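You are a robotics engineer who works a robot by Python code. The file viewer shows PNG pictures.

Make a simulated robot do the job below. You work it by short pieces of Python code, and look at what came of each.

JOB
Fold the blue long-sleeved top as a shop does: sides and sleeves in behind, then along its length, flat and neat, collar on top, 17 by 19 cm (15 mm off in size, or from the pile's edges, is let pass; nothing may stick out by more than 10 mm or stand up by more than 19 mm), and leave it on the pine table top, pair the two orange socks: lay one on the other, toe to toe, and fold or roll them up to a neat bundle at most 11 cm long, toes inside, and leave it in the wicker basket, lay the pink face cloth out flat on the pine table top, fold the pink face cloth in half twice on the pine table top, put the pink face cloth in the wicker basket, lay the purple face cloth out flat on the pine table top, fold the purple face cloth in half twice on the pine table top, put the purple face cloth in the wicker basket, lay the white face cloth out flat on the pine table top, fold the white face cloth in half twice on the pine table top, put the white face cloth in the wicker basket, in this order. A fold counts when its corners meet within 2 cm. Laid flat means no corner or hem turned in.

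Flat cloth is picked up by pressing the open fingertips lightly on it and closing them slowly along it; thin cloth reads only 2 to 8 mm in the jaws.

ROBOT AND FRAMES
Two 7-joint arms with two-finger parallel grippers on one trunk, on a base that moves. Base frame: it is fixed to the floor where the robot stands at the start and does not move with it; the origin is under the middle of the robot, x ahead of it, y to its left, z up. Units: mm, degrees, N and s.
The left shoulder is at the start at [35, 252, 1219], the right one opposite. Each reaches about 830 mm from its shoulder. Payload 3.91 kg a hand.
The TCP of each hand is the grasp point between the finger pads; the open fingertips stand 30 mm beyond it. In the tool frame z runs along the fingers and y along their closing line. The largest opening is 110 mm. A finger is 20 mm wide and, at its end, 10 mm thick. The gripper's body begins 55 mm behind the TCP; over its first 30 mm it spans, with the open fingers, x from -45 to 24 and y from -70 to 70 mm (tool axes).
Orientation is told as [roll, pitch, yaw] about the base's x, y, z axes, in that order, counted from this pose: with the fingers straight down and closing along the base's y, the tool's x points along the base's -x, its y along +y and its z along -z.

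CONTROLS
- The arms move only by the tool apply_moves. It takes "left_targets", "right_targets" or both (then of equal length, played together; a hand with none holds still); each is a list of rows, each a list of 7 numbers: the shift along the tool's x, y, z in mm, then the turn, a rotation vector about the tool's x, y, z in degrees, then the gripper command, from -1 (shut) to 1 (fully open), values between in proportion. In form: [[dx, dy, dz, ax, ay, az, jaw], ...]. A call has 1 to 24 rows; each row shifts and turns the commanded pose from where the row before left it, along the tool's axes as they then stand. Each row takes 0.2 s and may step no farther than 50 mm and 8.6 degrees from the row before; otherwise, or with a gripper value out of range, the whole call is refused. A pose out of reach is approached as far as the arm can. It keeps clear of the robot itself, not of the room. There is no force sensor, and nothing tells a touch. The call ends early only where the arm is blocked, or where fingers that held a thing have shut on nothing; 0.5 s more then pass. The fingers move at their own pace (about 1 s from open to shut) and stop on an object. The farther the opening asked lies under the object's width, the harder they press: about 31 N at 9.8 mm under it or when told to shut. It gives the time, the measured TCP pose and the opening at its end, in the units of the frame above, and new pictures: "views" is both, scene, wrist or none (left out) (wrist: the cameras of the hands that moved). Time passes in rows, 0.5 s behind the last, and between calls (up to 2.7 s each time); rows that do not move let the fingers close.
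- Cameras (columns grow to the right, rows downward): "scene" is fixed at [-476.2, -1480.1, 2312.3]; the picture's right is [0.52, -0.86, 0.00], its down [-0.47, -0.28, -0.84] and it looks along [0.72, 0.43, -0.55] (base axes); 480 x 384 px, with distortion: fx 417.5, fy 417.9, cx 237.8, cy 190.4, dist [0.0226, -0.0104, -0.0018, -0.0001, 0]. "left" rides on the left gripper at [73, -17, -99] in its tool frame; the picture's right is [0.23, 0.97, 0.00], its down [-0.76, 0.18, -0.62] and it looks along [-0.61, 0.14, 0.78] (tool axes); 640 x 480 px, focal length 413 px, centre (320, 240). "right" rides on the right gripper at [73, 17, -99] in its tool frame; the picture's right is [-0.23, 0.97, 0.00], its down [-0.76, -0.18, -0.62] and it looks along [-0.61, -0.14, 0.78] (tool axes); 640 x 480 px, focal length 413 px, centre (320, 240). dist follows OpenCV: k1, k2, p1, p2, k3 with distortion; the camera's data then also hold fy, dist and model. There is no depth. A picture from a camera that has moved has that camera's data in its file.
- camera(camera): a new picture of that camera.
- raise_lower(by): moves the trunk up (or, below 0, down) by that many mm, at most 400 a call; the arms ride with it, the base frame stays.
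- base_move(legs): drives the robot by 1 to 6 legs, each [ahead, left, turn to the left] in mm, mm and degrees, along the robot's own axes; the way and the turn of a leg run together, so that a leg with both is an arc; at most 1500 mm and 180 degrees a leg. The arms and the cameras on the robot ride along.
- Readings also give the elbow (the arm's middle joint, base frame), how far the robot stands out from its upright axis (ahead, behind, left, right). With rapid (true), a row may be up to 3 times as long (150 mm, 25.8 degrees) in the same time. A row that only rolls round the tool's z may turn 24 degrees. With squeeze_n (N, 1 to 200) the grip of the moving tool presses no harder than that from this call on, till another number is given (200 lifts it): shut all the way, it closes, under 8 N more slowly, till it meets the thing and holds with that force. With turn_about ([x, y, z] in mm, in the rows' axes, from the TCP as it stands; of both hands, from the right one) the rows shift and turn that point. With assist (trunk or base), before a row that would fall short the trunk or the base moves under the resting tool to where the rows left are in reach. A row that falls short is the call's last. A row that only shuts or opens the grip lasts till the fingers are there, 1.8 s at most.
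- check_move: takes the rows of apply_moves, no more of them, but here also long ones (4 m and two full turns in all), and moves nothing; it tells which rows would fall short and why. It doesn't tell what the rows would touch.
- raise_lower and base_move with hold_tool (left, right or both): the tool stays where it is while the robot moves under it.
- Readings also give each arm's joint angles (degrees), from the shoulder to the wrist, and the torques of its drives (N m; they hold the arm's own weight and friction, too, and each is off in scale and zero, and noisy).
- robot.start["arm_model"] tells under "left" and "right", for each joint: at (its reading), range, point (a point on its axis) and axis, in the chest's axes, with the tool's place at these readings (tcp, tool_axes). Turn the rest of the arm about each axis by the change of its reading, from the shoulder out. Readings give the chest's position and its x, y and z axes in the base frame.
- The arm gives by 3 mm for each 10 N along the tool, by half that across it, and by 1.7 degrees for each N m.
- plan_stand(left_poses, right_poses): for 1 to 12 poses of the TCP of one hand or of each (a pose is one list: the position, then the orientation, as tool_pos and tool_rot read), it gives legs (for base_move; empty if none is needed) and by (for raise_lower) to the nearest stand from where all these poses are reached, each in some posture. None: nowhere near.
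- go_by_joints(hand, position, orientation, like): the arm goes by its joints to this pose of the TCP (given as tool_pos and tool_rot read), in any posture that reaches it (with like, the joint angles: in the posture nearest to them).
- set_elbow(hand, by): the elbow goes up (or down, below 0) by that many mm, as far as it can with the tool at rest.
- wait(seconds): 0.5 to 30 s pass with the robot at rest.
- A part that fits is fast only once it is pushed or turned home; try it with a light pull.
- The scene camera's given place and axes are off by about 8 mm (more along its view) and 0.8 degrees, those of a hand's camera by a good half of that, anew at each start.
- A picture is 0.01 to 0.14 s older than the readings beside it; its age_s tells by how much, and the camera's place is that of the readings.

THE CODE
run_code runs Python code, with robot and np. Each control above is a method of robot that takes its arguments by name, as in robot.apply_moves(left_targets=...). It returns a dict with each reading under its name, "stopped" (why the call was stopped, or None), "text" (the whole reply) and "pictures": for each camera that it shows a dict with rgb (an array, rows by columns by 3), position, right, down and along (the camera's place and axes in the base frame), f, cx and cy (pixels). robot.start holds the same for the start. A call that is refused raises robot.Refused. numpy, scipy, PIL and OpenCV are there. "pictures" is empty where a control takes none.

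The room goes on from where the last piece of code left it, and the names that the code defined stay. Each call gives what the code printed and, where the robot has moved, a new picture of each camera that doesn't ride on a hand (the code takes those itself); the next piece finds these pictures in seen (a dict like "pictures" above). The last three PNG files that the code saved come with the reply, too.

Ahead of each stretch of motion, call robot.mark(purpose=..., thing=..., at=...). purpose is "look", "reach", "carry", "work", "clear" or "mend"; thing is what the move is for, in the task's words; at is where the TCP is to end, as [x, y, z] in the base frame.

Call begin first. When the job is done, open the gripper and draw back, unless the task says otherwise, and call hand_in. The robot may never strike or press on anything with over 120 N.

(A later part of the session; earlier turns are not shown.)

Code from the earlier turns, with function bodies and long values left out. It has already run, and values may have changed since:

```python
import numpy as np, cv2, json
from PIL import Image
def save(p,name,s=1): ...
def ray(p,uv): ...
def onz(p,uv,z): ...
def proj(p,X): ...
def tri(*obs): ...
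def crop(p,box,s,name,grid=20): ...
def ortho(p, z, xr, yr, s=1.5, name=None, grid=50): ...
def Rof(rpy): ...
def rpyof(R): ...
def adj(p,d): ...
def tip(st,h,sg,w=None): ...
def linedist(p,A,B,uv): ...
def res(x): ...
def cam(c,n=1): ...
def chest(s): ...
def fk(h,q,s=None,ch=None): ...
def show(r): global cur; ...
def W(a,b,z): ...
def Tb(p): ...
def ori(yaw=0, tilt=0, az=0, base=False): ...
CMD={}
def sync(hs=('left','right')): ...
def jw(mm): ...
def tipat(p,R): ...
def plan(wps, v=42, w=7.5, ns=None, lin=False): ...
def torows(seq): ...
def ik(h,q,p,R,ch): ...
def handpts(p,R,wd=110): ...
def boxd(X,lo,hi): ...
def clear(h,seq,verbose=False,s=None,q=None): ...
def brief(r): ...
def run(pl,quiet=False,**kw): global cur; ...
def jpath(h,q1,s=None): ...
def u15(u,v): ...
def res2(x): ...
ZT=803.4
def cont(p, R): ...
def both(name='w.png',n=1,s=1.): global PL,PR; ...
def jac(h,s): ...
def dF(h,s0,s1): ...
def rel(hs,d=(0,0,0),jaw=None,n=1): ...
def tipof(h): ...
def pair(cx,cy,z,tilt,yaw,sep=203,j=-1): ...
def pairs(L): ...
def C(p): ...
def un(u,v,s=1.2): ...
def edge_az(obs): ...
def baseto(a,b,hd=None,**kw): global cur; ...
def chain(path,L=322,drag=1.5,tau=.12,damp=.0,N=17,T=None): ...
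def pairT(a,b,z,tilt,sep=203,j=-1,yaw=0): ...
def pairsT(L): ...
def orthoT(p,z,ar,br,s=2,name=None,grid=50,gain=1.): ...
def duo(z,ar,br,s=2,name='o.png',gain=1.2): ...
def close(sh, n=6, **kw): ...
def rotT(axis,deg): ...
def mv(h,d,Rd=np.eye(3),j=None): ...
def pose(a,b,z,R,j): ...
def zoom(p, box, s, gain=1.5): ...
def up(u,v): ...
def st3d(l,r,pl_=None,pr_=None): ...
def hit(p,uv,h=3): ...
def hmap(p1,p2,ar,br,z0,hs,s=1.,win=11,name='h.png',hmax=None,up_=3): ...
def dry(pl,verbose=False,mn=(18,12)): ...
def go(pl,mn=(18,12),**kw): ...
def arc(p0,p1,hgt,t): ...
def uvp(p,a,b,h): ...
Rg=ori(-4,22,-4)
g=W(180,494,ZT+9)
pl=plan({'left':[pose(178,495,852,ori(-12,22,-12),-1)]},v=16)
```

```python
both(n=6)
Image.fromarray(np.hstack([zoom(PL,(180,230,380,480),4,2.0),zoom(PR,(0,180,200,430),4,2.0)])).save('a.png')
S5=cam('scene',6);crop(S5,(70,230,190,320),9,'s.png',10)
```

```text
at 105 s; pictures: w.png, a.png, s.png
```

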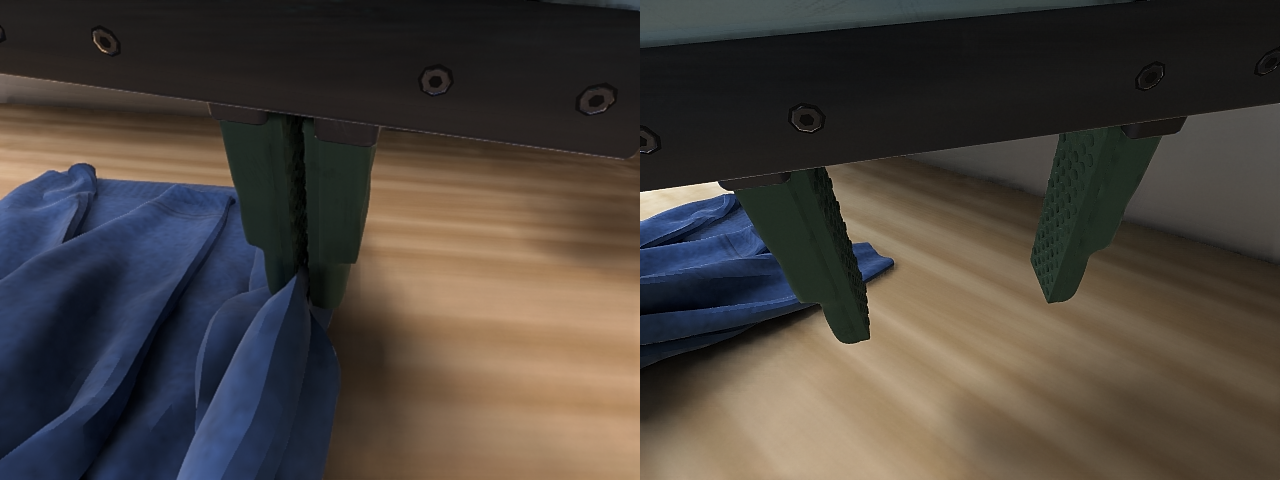

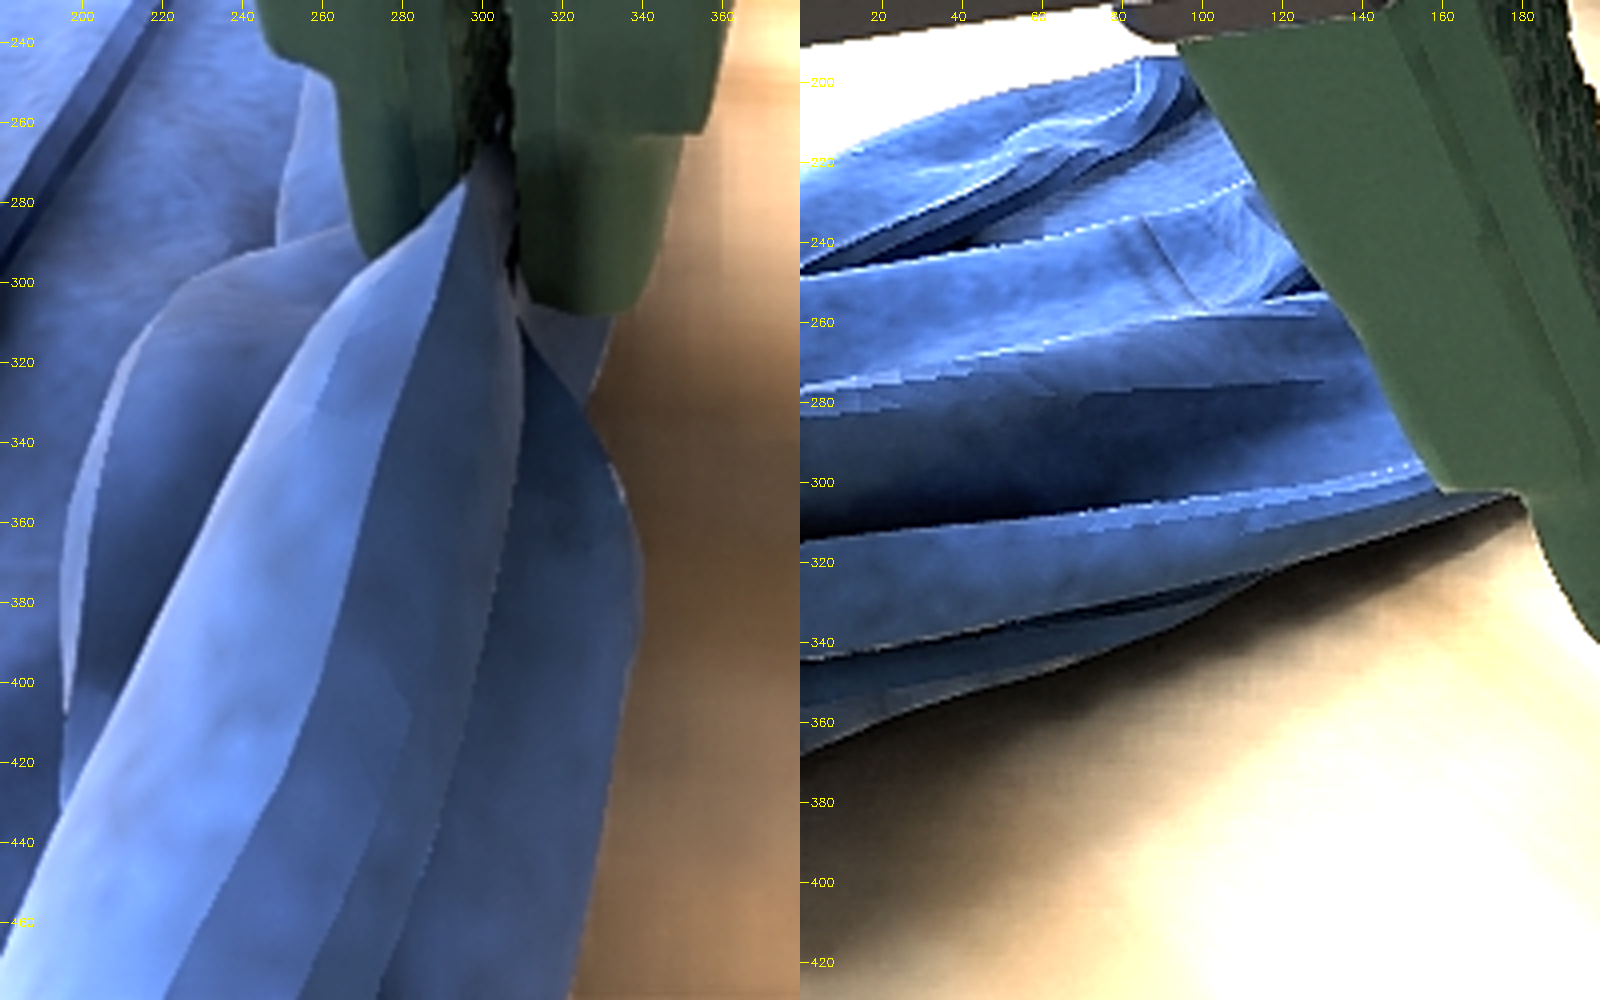

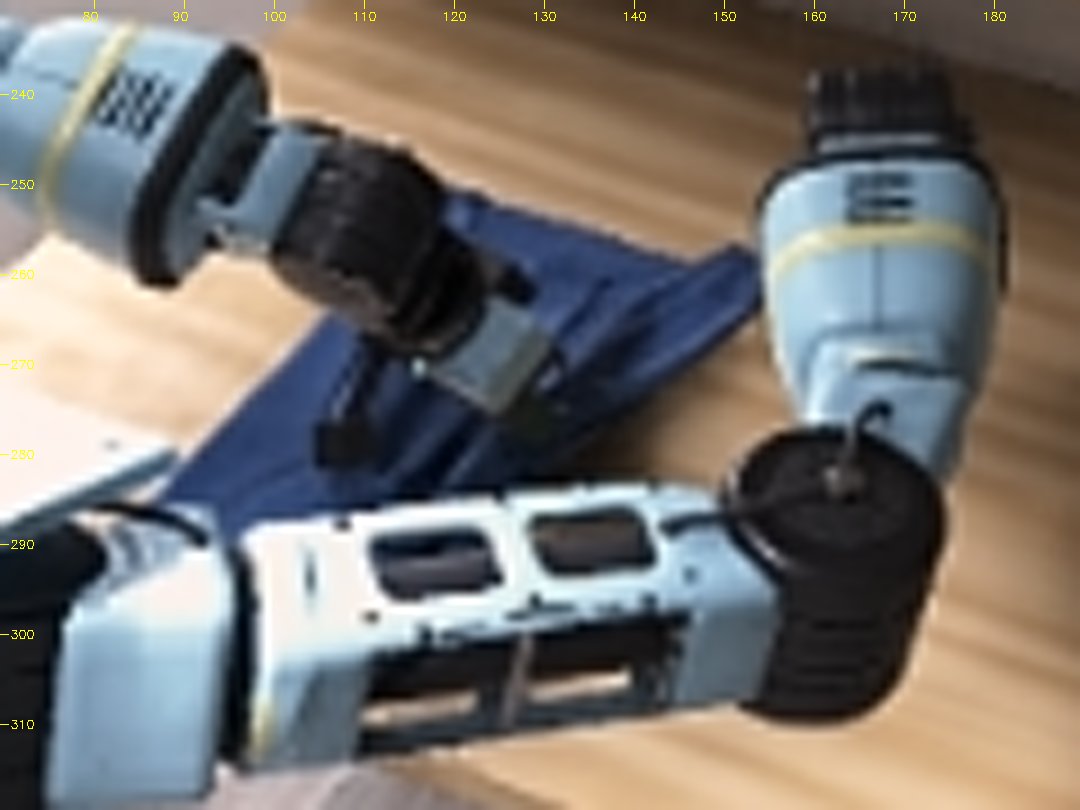

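```python
pl=plan({'left':[pose(150,452,852,ori(-32,26,-32),-1)]},v=18)
go(pl);both(s=1.2,n=3)
```

```text
left min clear shelf/upper/table/wall [179. 431. 110. 400.] ikerr 0.0 q_end [  95.   -7. -107.   75.   59.  -58.   63.] elb [ 330.    1. 1147.]
rows 3 room 110 arm-arm 80.0 89.0 at 0 | every row is in reach | OK
t 106.4 stopped None
  left tip(T) [149.  450.7 852.5] dev [-1.1 -1.3  0.4] 0.2 w 3.0 elb(T) [  12.  791. 1145.] q [95, -7, -106, 76, 58, -59, 63] tq [19.7, -2.3, 7.6, 1.7, -0.3, 0.3, -0.0]
  right tip(T) [276.  317.3 904.8] dev [ 1.  -0.6 -0.2] 0.2 w 60.3 elb(T) [ -70.  139. 1123.] q [82, 45, -70, 78, 74, -67, -20] tq [20.6, 4.1, 8.1, 2.9, 0.0, 0.4, -0.0]
at 106 s; pictures: scene, w.png
```

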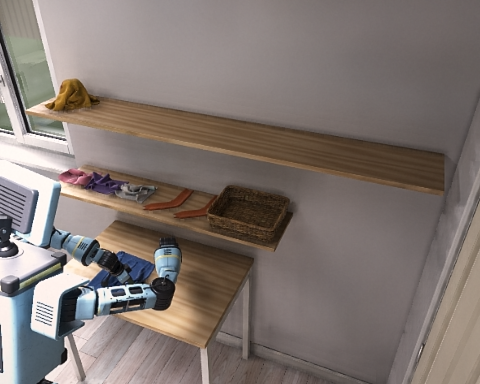

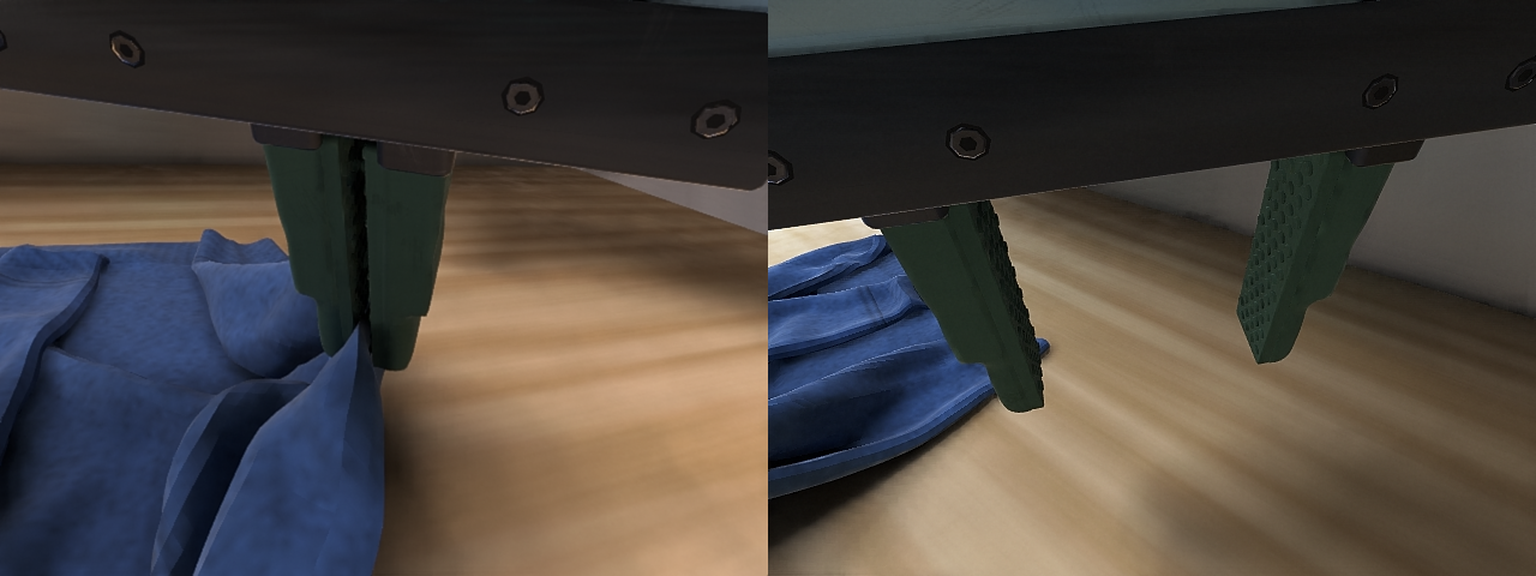

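```python
pl=plan({'right':[pose(255,335,890,ori(103,18,70),jw(80))]},w=8)
robot.mark(purpose='look',thing='blue long-sleeved top',at=pl['right'][-1][0].round().tolist())
go(pl);both(s=1.2,n=3)
Image.fromarray(zoom(PR,(0,130,400,480),3.5,1.7)).save('a.png')
```

```text
right min clear shelf/upper/table/wall [ 37. 398. 149. 274.] ikerr 0.0 q_end [ 84.  41. -72.  70.  86. -74. -78.] elb [ 356. -635. 1123.]
rows 7 room 37 arm-arm 94.0 77.0 at 6 | every row is in reach | OK
t 108.5 stopped None
  left tip(T) [149.4 451.1 852.6] dev [-0.6 -0.9  0.5] 0.1 w 3.0 elb(T) [  12.  790. 1145.] q [95, -7, -106, 75, 58, -59, 63] tq [19.6, -2.4, 7.4, 1.6, -0.4, 0.2, 0.1]
  right tip(T) [256.2 334.6 890.1] dev [ 1.2 -0.4  0.1] 0.2 w 80.4 elb(T) [ -54.  160. 1124.] q [84, 40, -71, 69, 86, -74, -79] tq [20.6, 4.5, 7.5, 2.9, 0.1, 0.3, -0.0]
at 108 s; pictures: scene, w.png, a.png
```

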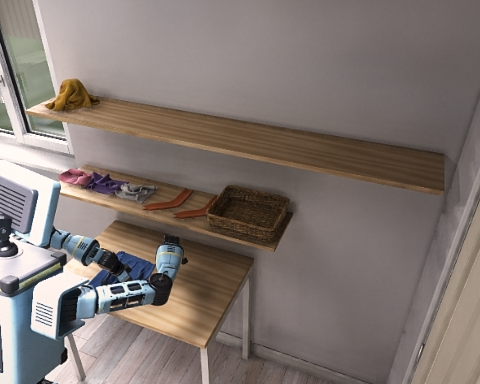

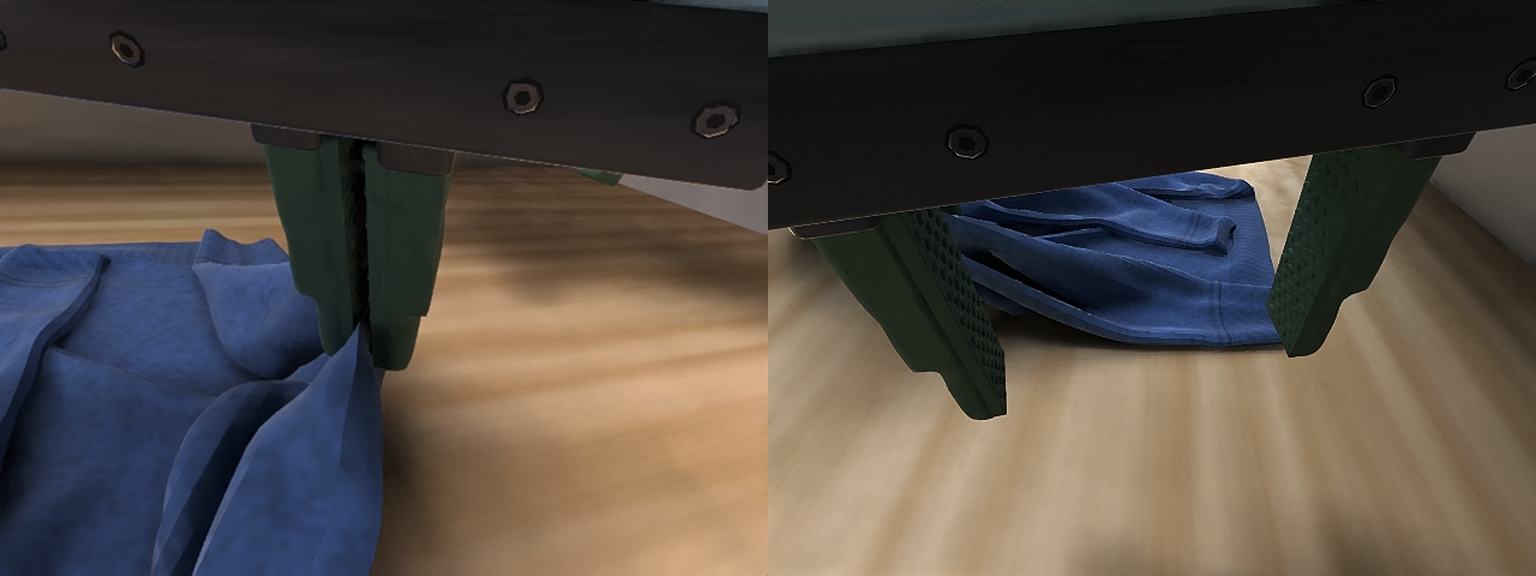

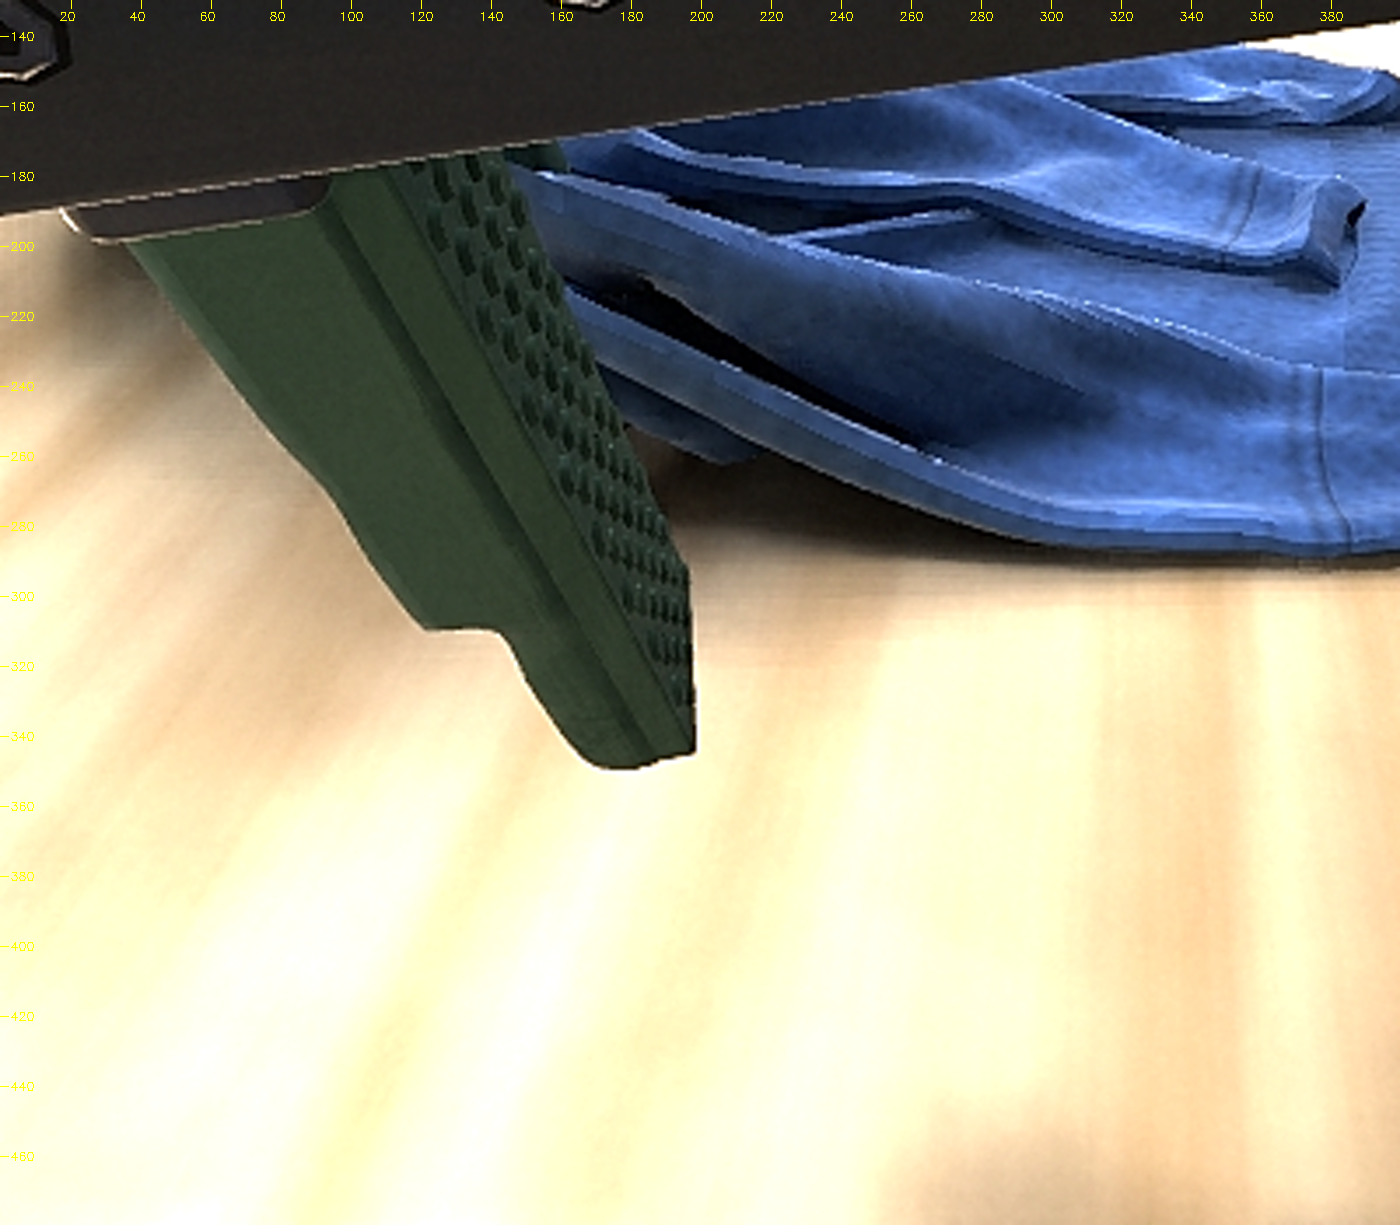

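```python
Rl=CMD['left'][1]
pl=plan({'left':[pose(162,455,820,Rl,-1),pose(162,455,820,Rl,jw(28)),pose(155,460,860,ori(-28,22,-28),jw(44)),pose(125,480,895,ori(-20,12,-20),jw(70))]},ns=[3,2,2,2])
robot.mark(purpose='mend',thing='blue long-sleeved top',at=pl['left'][-1][0].round().tolist())
go(pl);both(s=1.2,n=4);duo(ZT+14,(20,420),(380,720),2.2)
```

```text
left min clear shelf/upper/table/wall [174. 410.  78. 400.] ikerr 0.3 q_end [  99.   -6. -100.   76.   74.  -74.   66.] elb [ 334.    2. 1171.]
rows 9 room 78 arm-arm 77.0 68.0 at 7 | every row is in reach | OK
t 115.8 stopped None
  left tip(T) [124.7 479.3 895.2] dev [-0.4 -0.7  0.2] 0.3 w 70.2 elb(T) [  18.  791. 1173.] q [99, -6, -101, 76, 74, -73, 66] tq [19.4, -2.4, 7.6, 1.0, -0.1, 0.0, 0.0]
  right tip(T) [256.1 334.3 889.7] dev [ 1.1 -0.7 -0.3] 0.1 w 80.4 elb(T) [ -55.  159. 1123.] q [84, 40, -71, 70, 86, -74, -78] tq [21.3, 4.0, 8.0, 2.8, 0.1, 0.2, 0.0]
at 116 s; pictures: scene, w.png, o.png
```

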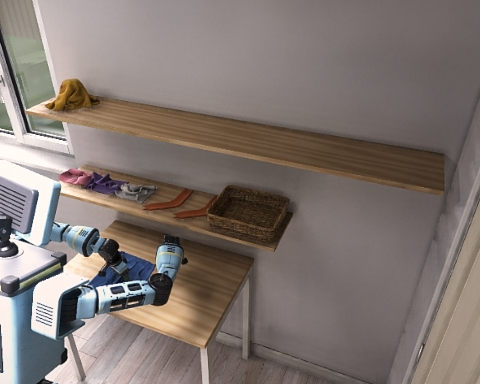

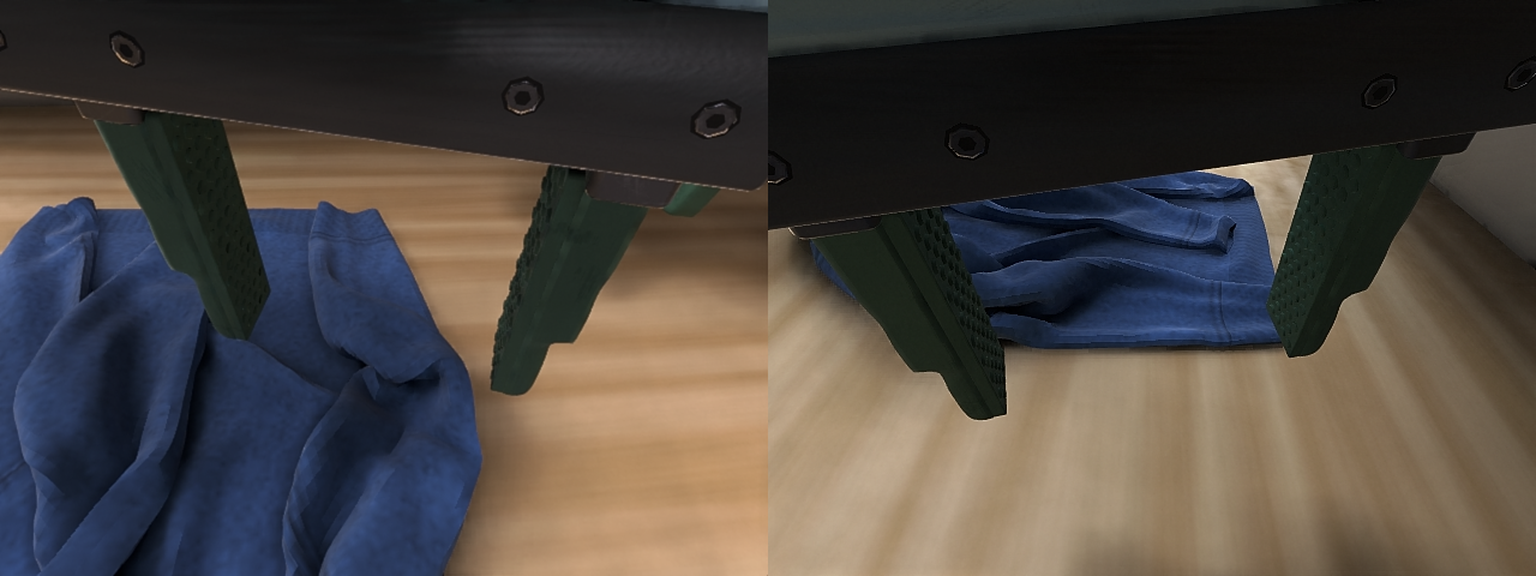

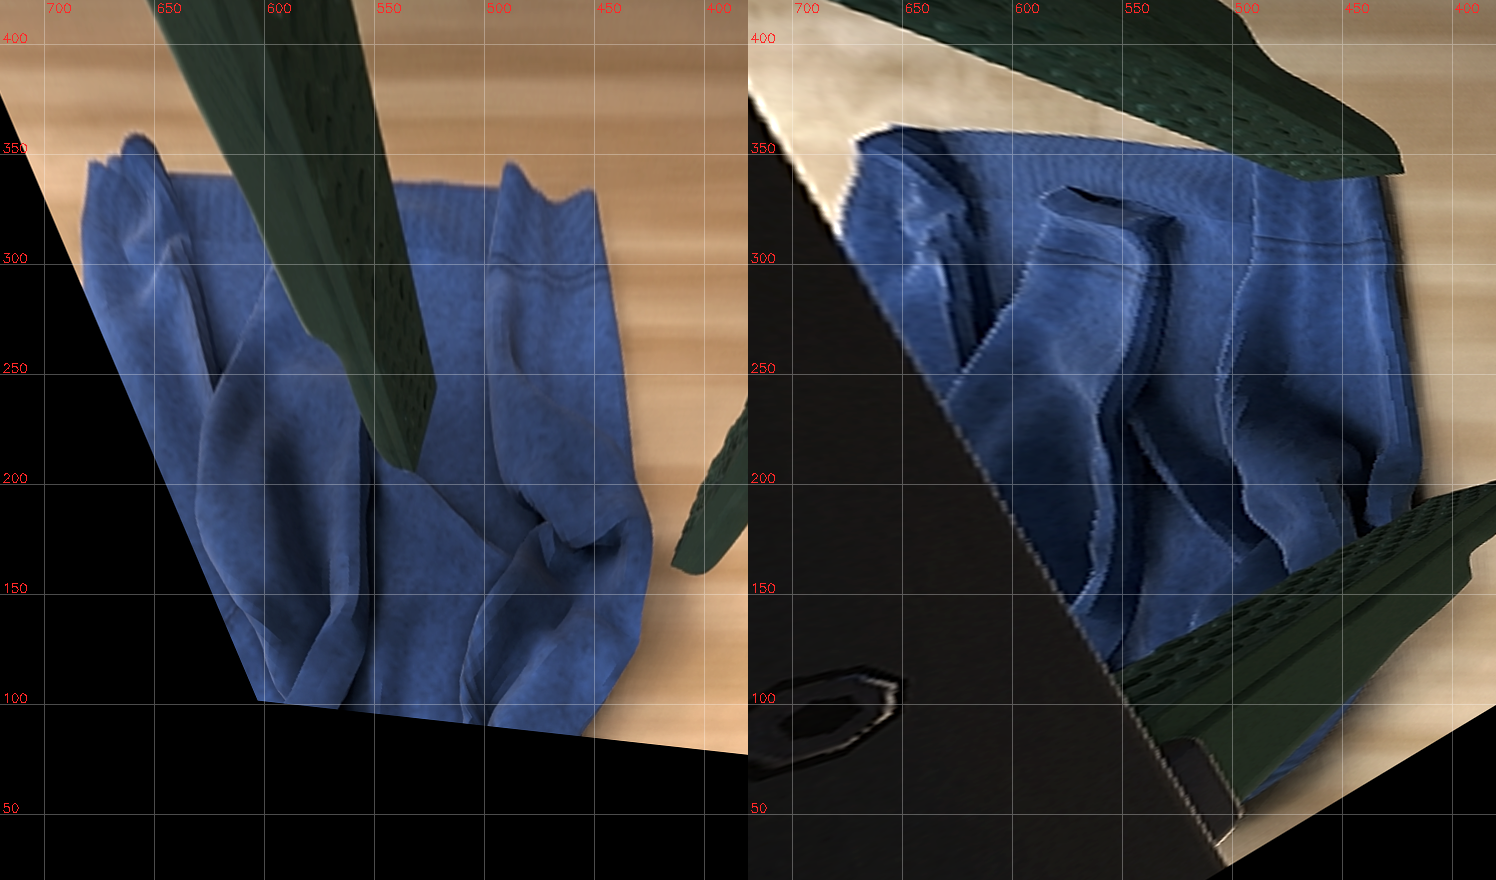

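```python
Image.fromarray(zoom(PL,(200,250,440,480),5,1.8)).save('a.png')
for h in(8,16):print(h,hit(PL,[(372,478),(388,430),(400,385),(396,340),(388,305)],h).tolist())
```

```text
8 [[88.1, 453.4], [107.7, 441.2], [129.9, 428.9], [157.6, 423.3], [183.8, 421.1]]
16 [[85.2, 455.2], [104.0, 443.4], [125.2, 431.7], [151.8, 426.3], [176.9, 424.2]]
at 116 s; pictures: a.png
```

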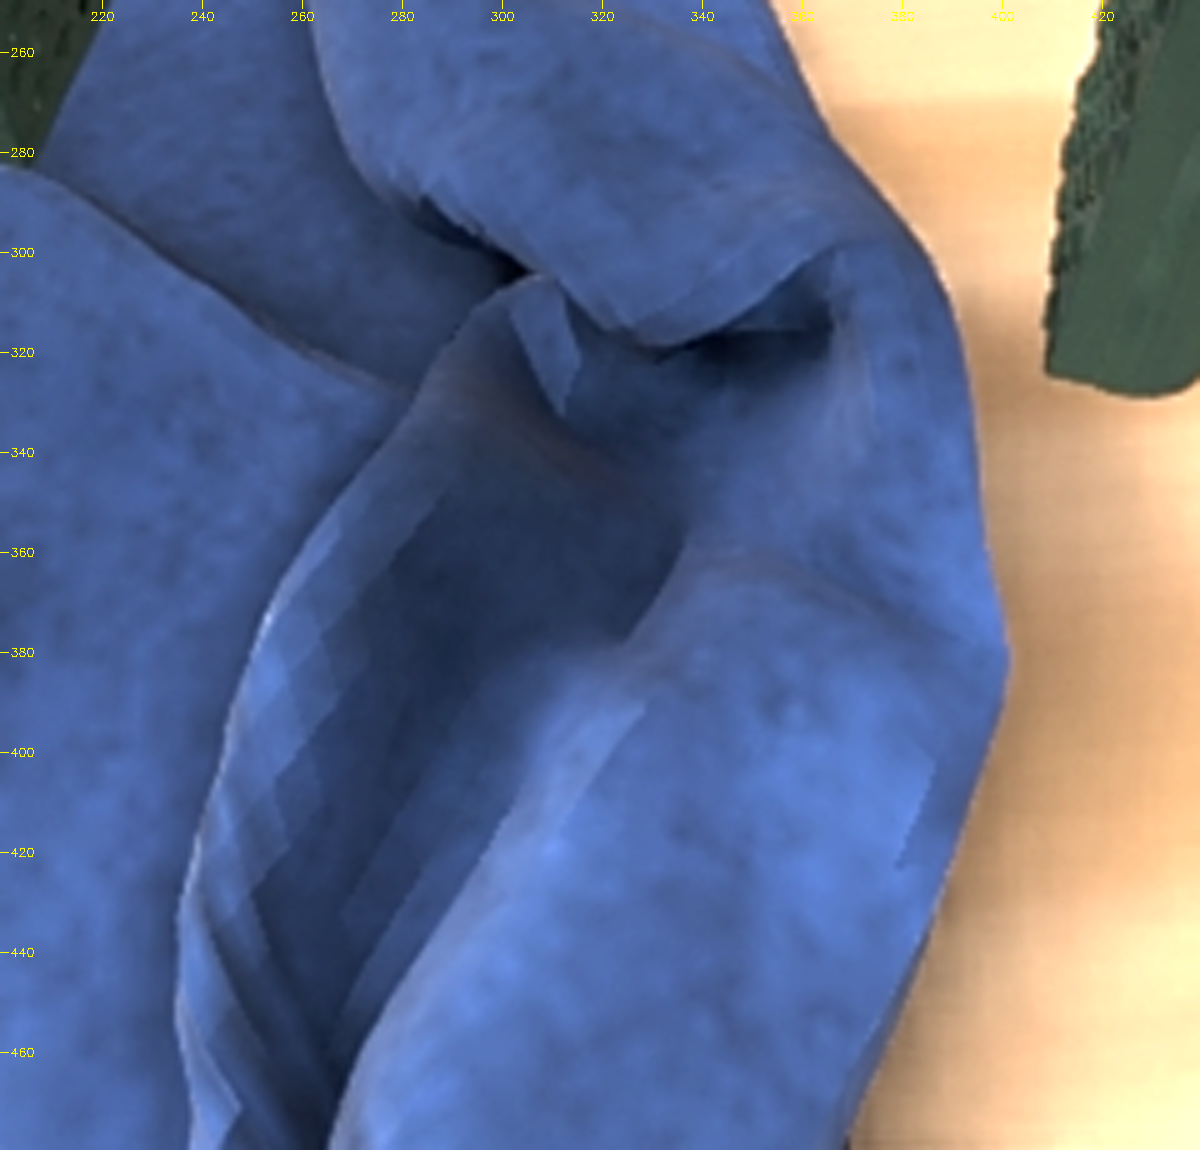

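```python
Rg=ori(-31,22,-31);g=W(104,450,ZT+2.5)
pl=plan({'left':[(cont(g+[0,0,32],Rg),Rg,jw(29)),(cont(g,Rg),Rg,jw(29))]},v=[24,13])
robot.mark(purpose='mend',thing='blue long-sleeved top',at=cont(g,Rg).round().tolist())
go(pl);both('w0.png',s=1.2)
```

```text
left min clear shelf/upper/table/wall [174. 408.  76. 428.] ikerr 0.2 q_end [  91.  -10. -110.   74.   58.  -59.   66.] elb [ 322.  -17. 1125.]
rows 6 room 76 arm-arm 81.0 79.0 at 1 | every row is in reach | OK
t 117.5 stopped None
  left tip(T) [111.6 444.4 810.2] dev [-0.1 -1.   0.7] 0.1 w 27.9 elb(T) [   2.  772. 1125.] q [91, -10, -110, 74, 58, -59, 67] tq [18.2, -3.2, 6.6, 2.1, -0.1, 0.1, 0.1]
  right tip(T) [256.2 334.4 889.9] dev [ 1.2 -0.6 -0.1] 0.1 w 80.4 elb(T) [ -55.  159. 1123.] q [84, 40, -71, 70, 86, -74, -78] tq [20.9, 3.5, 7.5, 2.5, 0.2, 0.2, 0.0]
at 118 s; pictures: scene, w0.png
```

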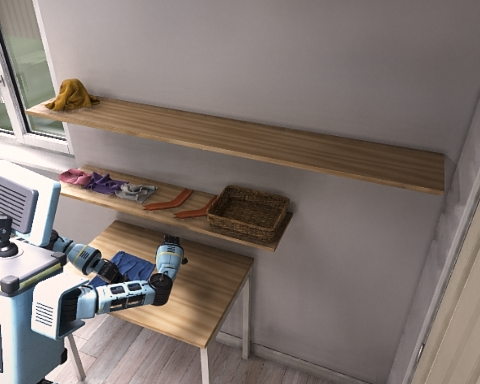

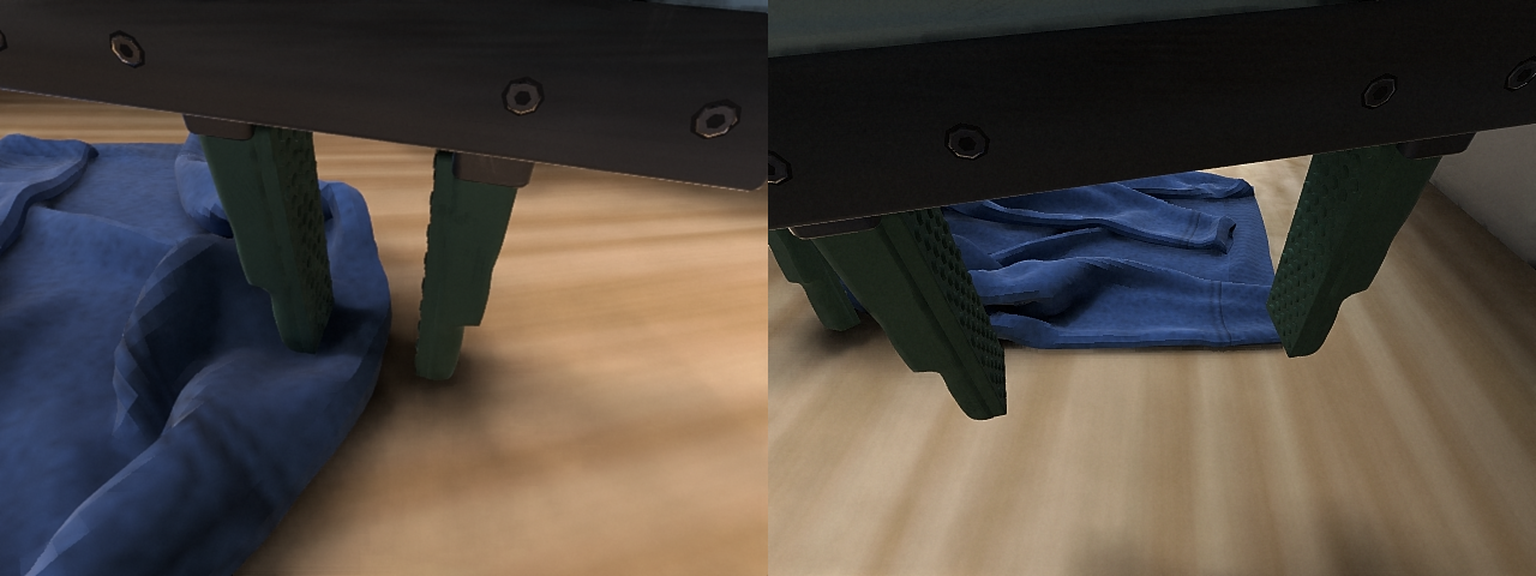

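```python
print('armhole top',hit(PL,[(228,432)],8),hit(PL,[(228,432)],14))
close({'left':(4,7,-1.5)},n=5);both(s=1.2)
```

```text
armhole top [[ 58.8 480.7]] [[ 54.5 481.2]]
t 119.0 stopped None
  left tip(T) [115.3 450.5 810.1] dev [-0.4 -1.8  2.1] 0.3 w 2.1 elb(T) [   4.  779. 1125.] q [91, -9, -110, 74, 58, -59, 66] tq [17.2, -1.9, 5.3, 1.6, -0.1, -0.2, 0.1]
  right tip(T) [255.9 334.3 889.9] dev [ 0.8 -0.7 -0.1] 0.1 w 80.4 elb(T) [ -55.  159. 1123.] q [84, 40, -71, 70, 86, -74, -78] tq [21.1, 3.8, 7.5, 2.4, 0.2, 0.2, -0.0]
at 119 s; pictures: scene, w.png
```

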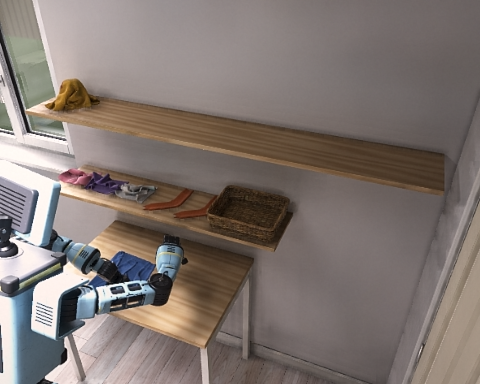

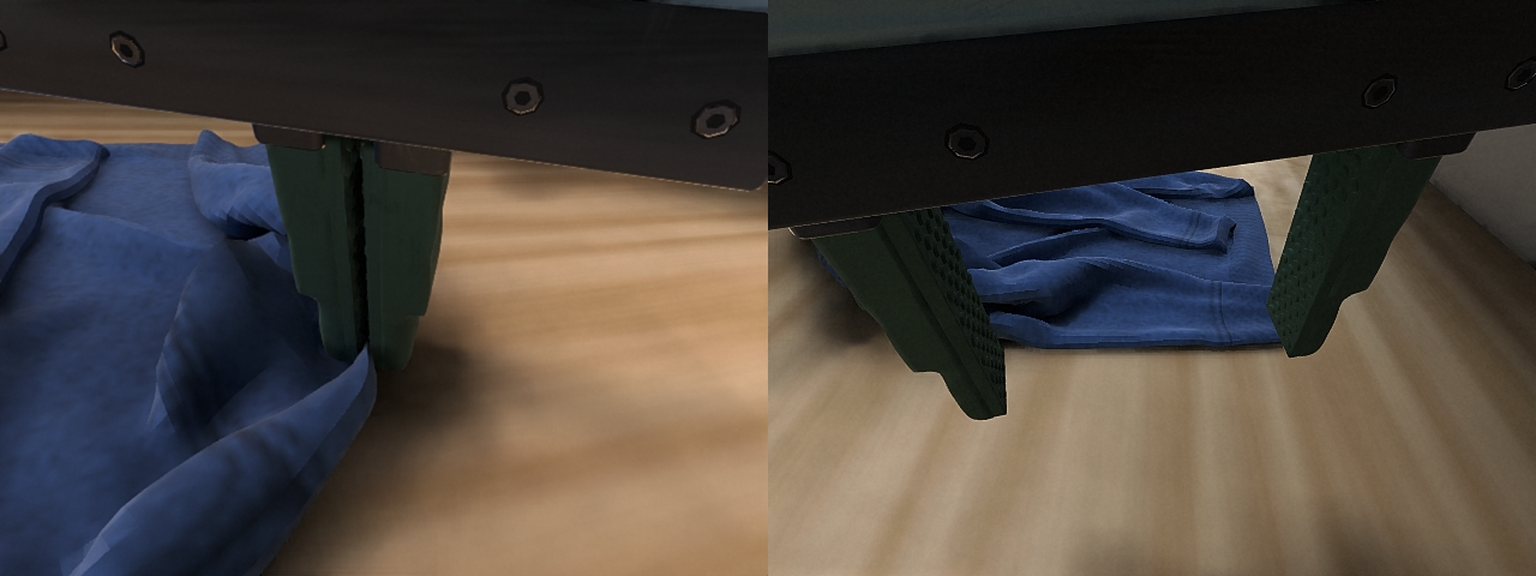

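```python
pl=plan({'left':[pose(108,443,836,ori(-38,25,-38),-1),pose(92,424,838,ori(-50,30,-50),-1),pose(83,414,821,ori(-58,33,-58),-1)]},v=16)
robot.mark(purpose='work',thing='blue long-sleeved top',at=pl['left'][-1][0].round().tolist())
go(pl);both(s=1.2,n=3);duo(ZT+6,(20,420),(380,720),2.2)
```

```text
left min clear shelf/upper/table/wall [230. 437.  63. 442.] ikerr 0.0 q_end [  93.   -5. -113.   83.   50.  -43.   52.] elb [ 326.    8. 1129.]
rows 5 room 63 arm-arm 112.0 112.0 at 1 | every row is in reach | OK
t 120.4 stopped None
  left tip(T) [ 83.4 412.9 821.2] dev [ 0.4 -1.   0.1] 0.2 w 2.1 elb(T) [  10.  798. 1130.] q [93, -6, -113, 83, 50, -43, 53] tq [17.9, -3.8, 7.5, 2.0, -0.3, 0.5, 0.0]
  right tip(T) [256.2 334.4 890.2] dev [ 1.2 -0.6  0.2] 0.1 w 80.4 elb(T) [ -53.  159. 1123.] q [84, 41, -71, 70, 86, -74, -78] tq [21.0, 3.7, 7.5, 2.0, 0.1, 0.2, -0.1]
at 120 s; pictures: scene, w.png, o.png
```

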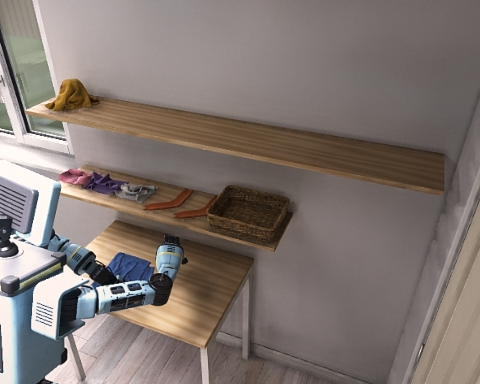

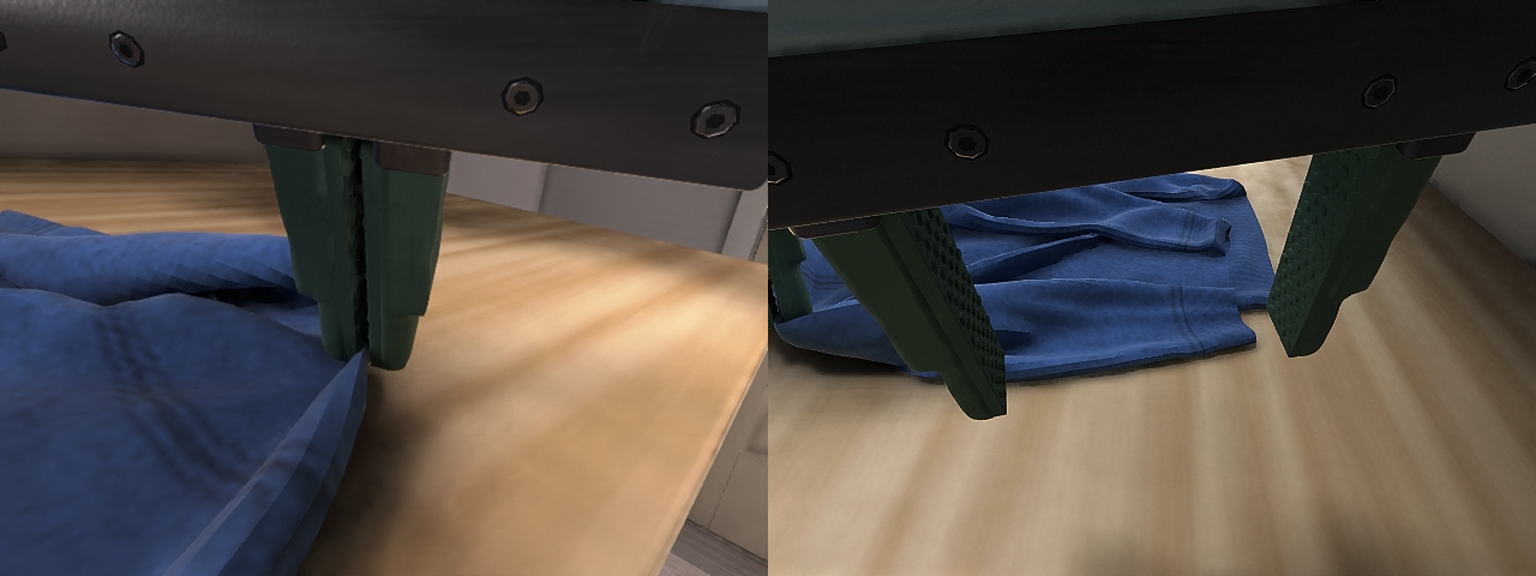

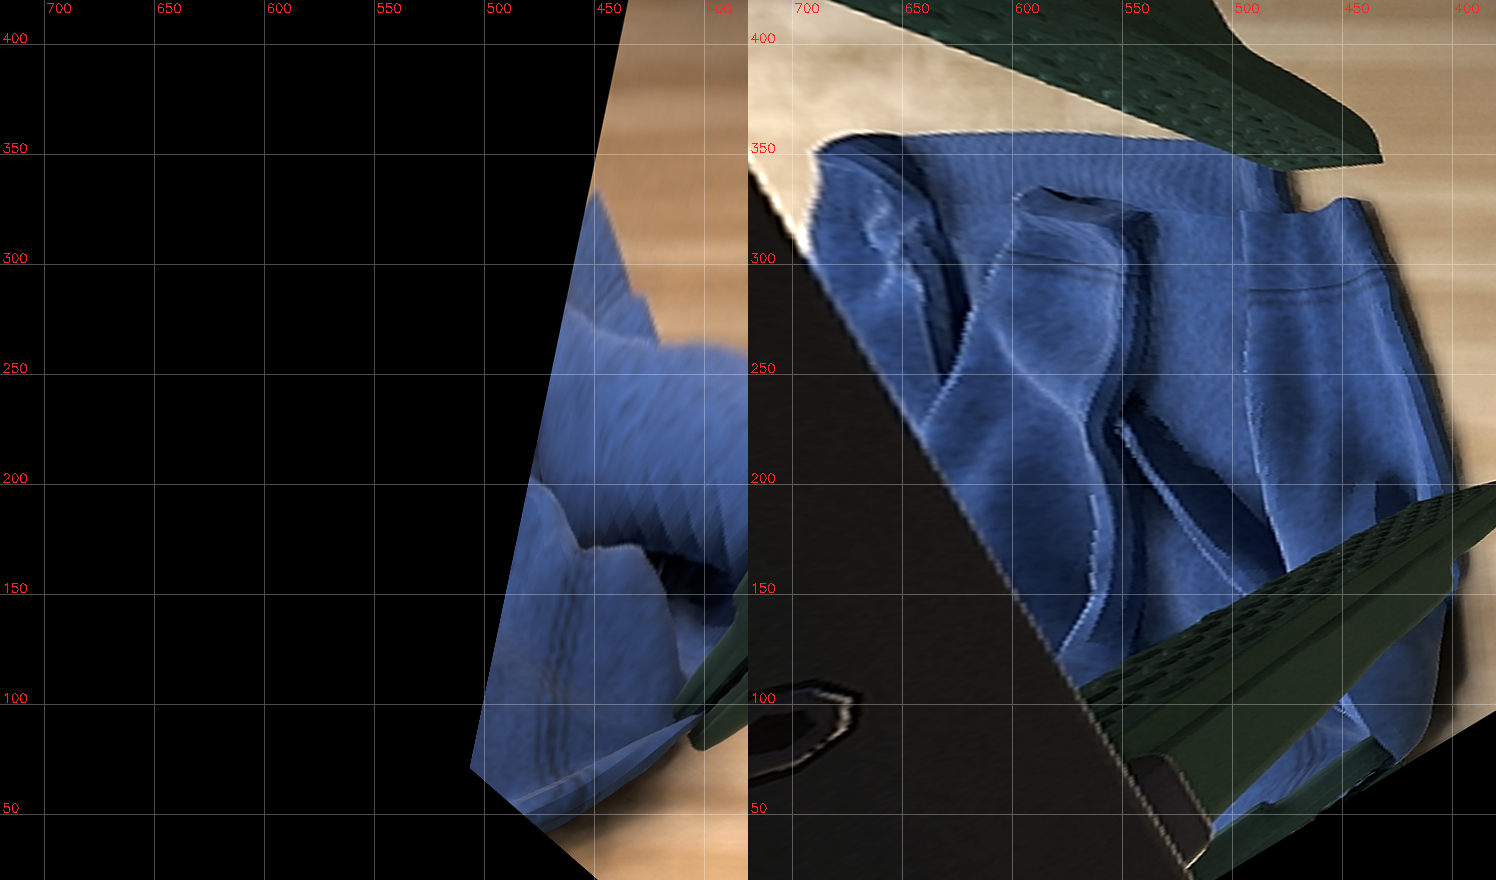

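```python
Rh=ori(18,31,18)
pl=plan({'right':[pose(295,405,885,ori(55,24,40),jw(50)),pose(332,476,852,Rh,jw(30))]},v=30,w=8)
robot.mark(purpose='reach',thing='blue long-sleeved top',at=W(330,478,835).round().tolist())
go(pl,mn=(18,5));both(s=1.2,n=2)
orthoT(PR,ZT+4,(270,400),(410,620),4,'o.png',grid=10,gain=1.2);
```

```text
right min clear shelf/upper/table/wall [ 37. 404.  99. 251.] ikerr 0.1 q_end [ 78.  22. -72.  67.  49. -58.  28.] elb [ 374. -532. 1076.]
rows 11 room 39 arm-arm 133.0 37.0 at 11 | every row is in reach | OK
t 123.1 stopped None
  left tip(T) [ 83.1 412.8 821.3] dev [ 0.1 -1.1  0.2] 0.2 w 2.1 elb(T) [  10.  797. 1130.] q [93, -6, -113, 83, 50, -43, 53] tq [18.2, -3.0, 7.6, 2.2, -0.3, 0.5, 0.1]
  right tip(T) [333.2 475.7 852.1] dev [ 1.1 -0.3  0.1] 0.3 w 30.6 elb(T) [ -22.  257. 1077.] q [78, 22, -72, 67, 49, -58, 29] tq [22.0, 1.7, 6.8, 4.2, -0.3, 0.5, -0.1]
at 123 s; pictures: scene, w.png, o.png
```

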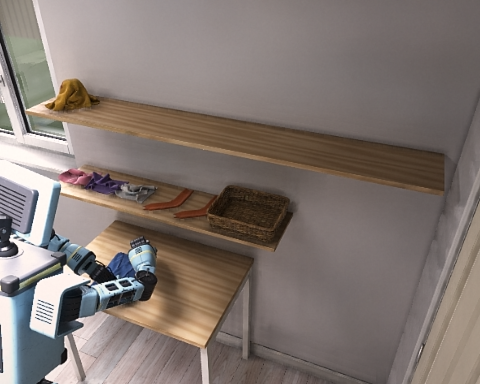

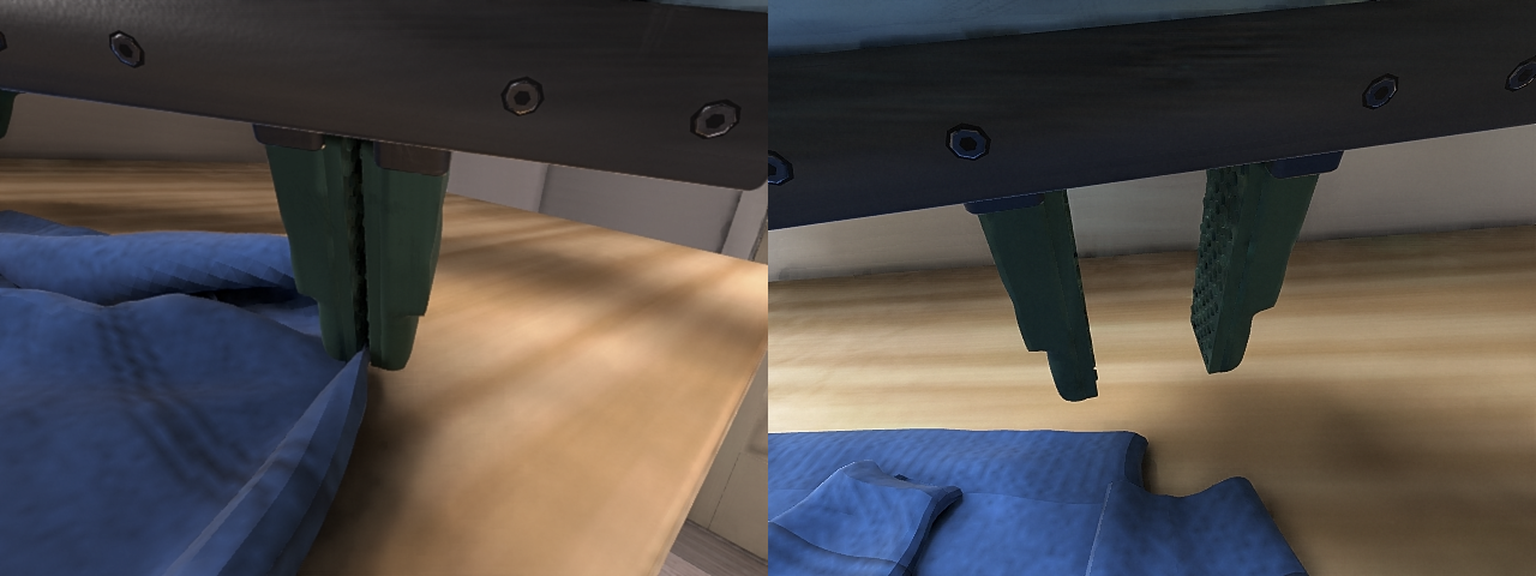

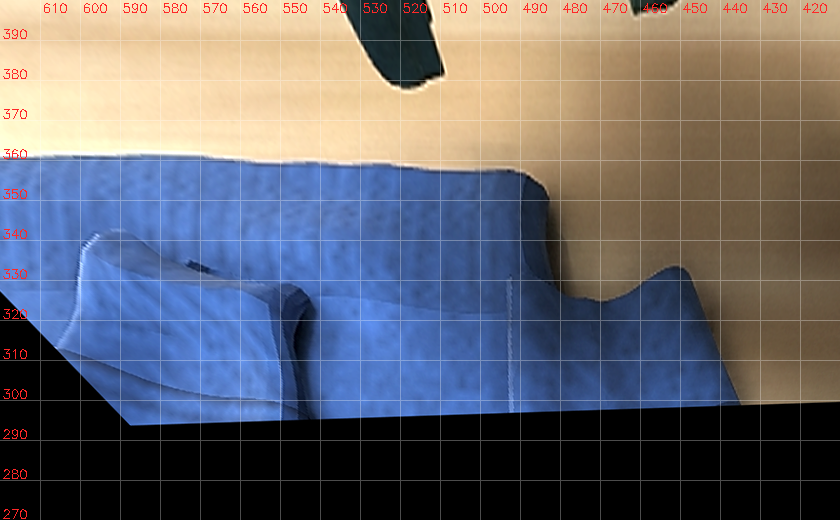

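```python
Rh=ori(8,31,8);g=W(335,490,ZT-1.5)
pl=plan({'right':[(cont(g+[0,0,18],Rh),Rh,jw(27)),(cont(g,Rh),Rh,jw(27))]},v=[16,9])
go(pl,mn=(18,5));both('w0.png')
close({'right':(-1,9,0)},n=5);both(s=1.2)
```

```text
right min clear shelf/upper/table/wall [ 77. 463.  54. 247.] ikerr 0.3 q_end [ 76.  14. -73.  55.  42. -55.  39.] elb [ 371. -485. 1061.]
rows 5 room 54 arm-arm 37.0 31.0 at 5 | every row is in reach | OK
t 124.6 stopped None
  left tip(T) [ 82.9 412.8 821.2] dev [-0.1 -1.1  0.1] 0.2 w 2.1 elb(T) [  10.  797. 1130.] q [93, -6, -113, 83, 50, -43, 52] tq [17.7, -3.4, 7.6, 2.0, -0.3, 0.4, 0.1]
  right tip(T) [344.4 490.7 808.7] dev [ 1.3 -0.6  1.8] 0.3 w 27.6 elb(T) [ -18.  305. 1061.] q [76, 13, -72, 55, 42, -55, 38] tq [20.1, -0.1, 5.2, 3.1, -0.3, 0.1, -0.1]
t 126.0 stopped None
  left tip(T) [ 82.8 412.6 821.2] dev [-0.2 -1.3  0.1] 0.2 w 2.1 elb(T) [  10.  797. 1130.] q [93, -6, -113, 83, 50, -43, 52] tq [18.5, -3.3, 7.6, 2.2, -0.3, 0.4, 0.1]
  right tip(T) [343.8 498.8 808.8] dev [ 1.7 -1.3  1.9] 0.2 w 2.1 elb(T) [ -17.  312. 1061.] q [76, 12, -72, 54, 41, -56, 39] tq [19.6, -1.2, 5.0, 3.0, 0.1, 0.1, 0.0]
at 126 s; pictures: scene, w0.png, w.png
```

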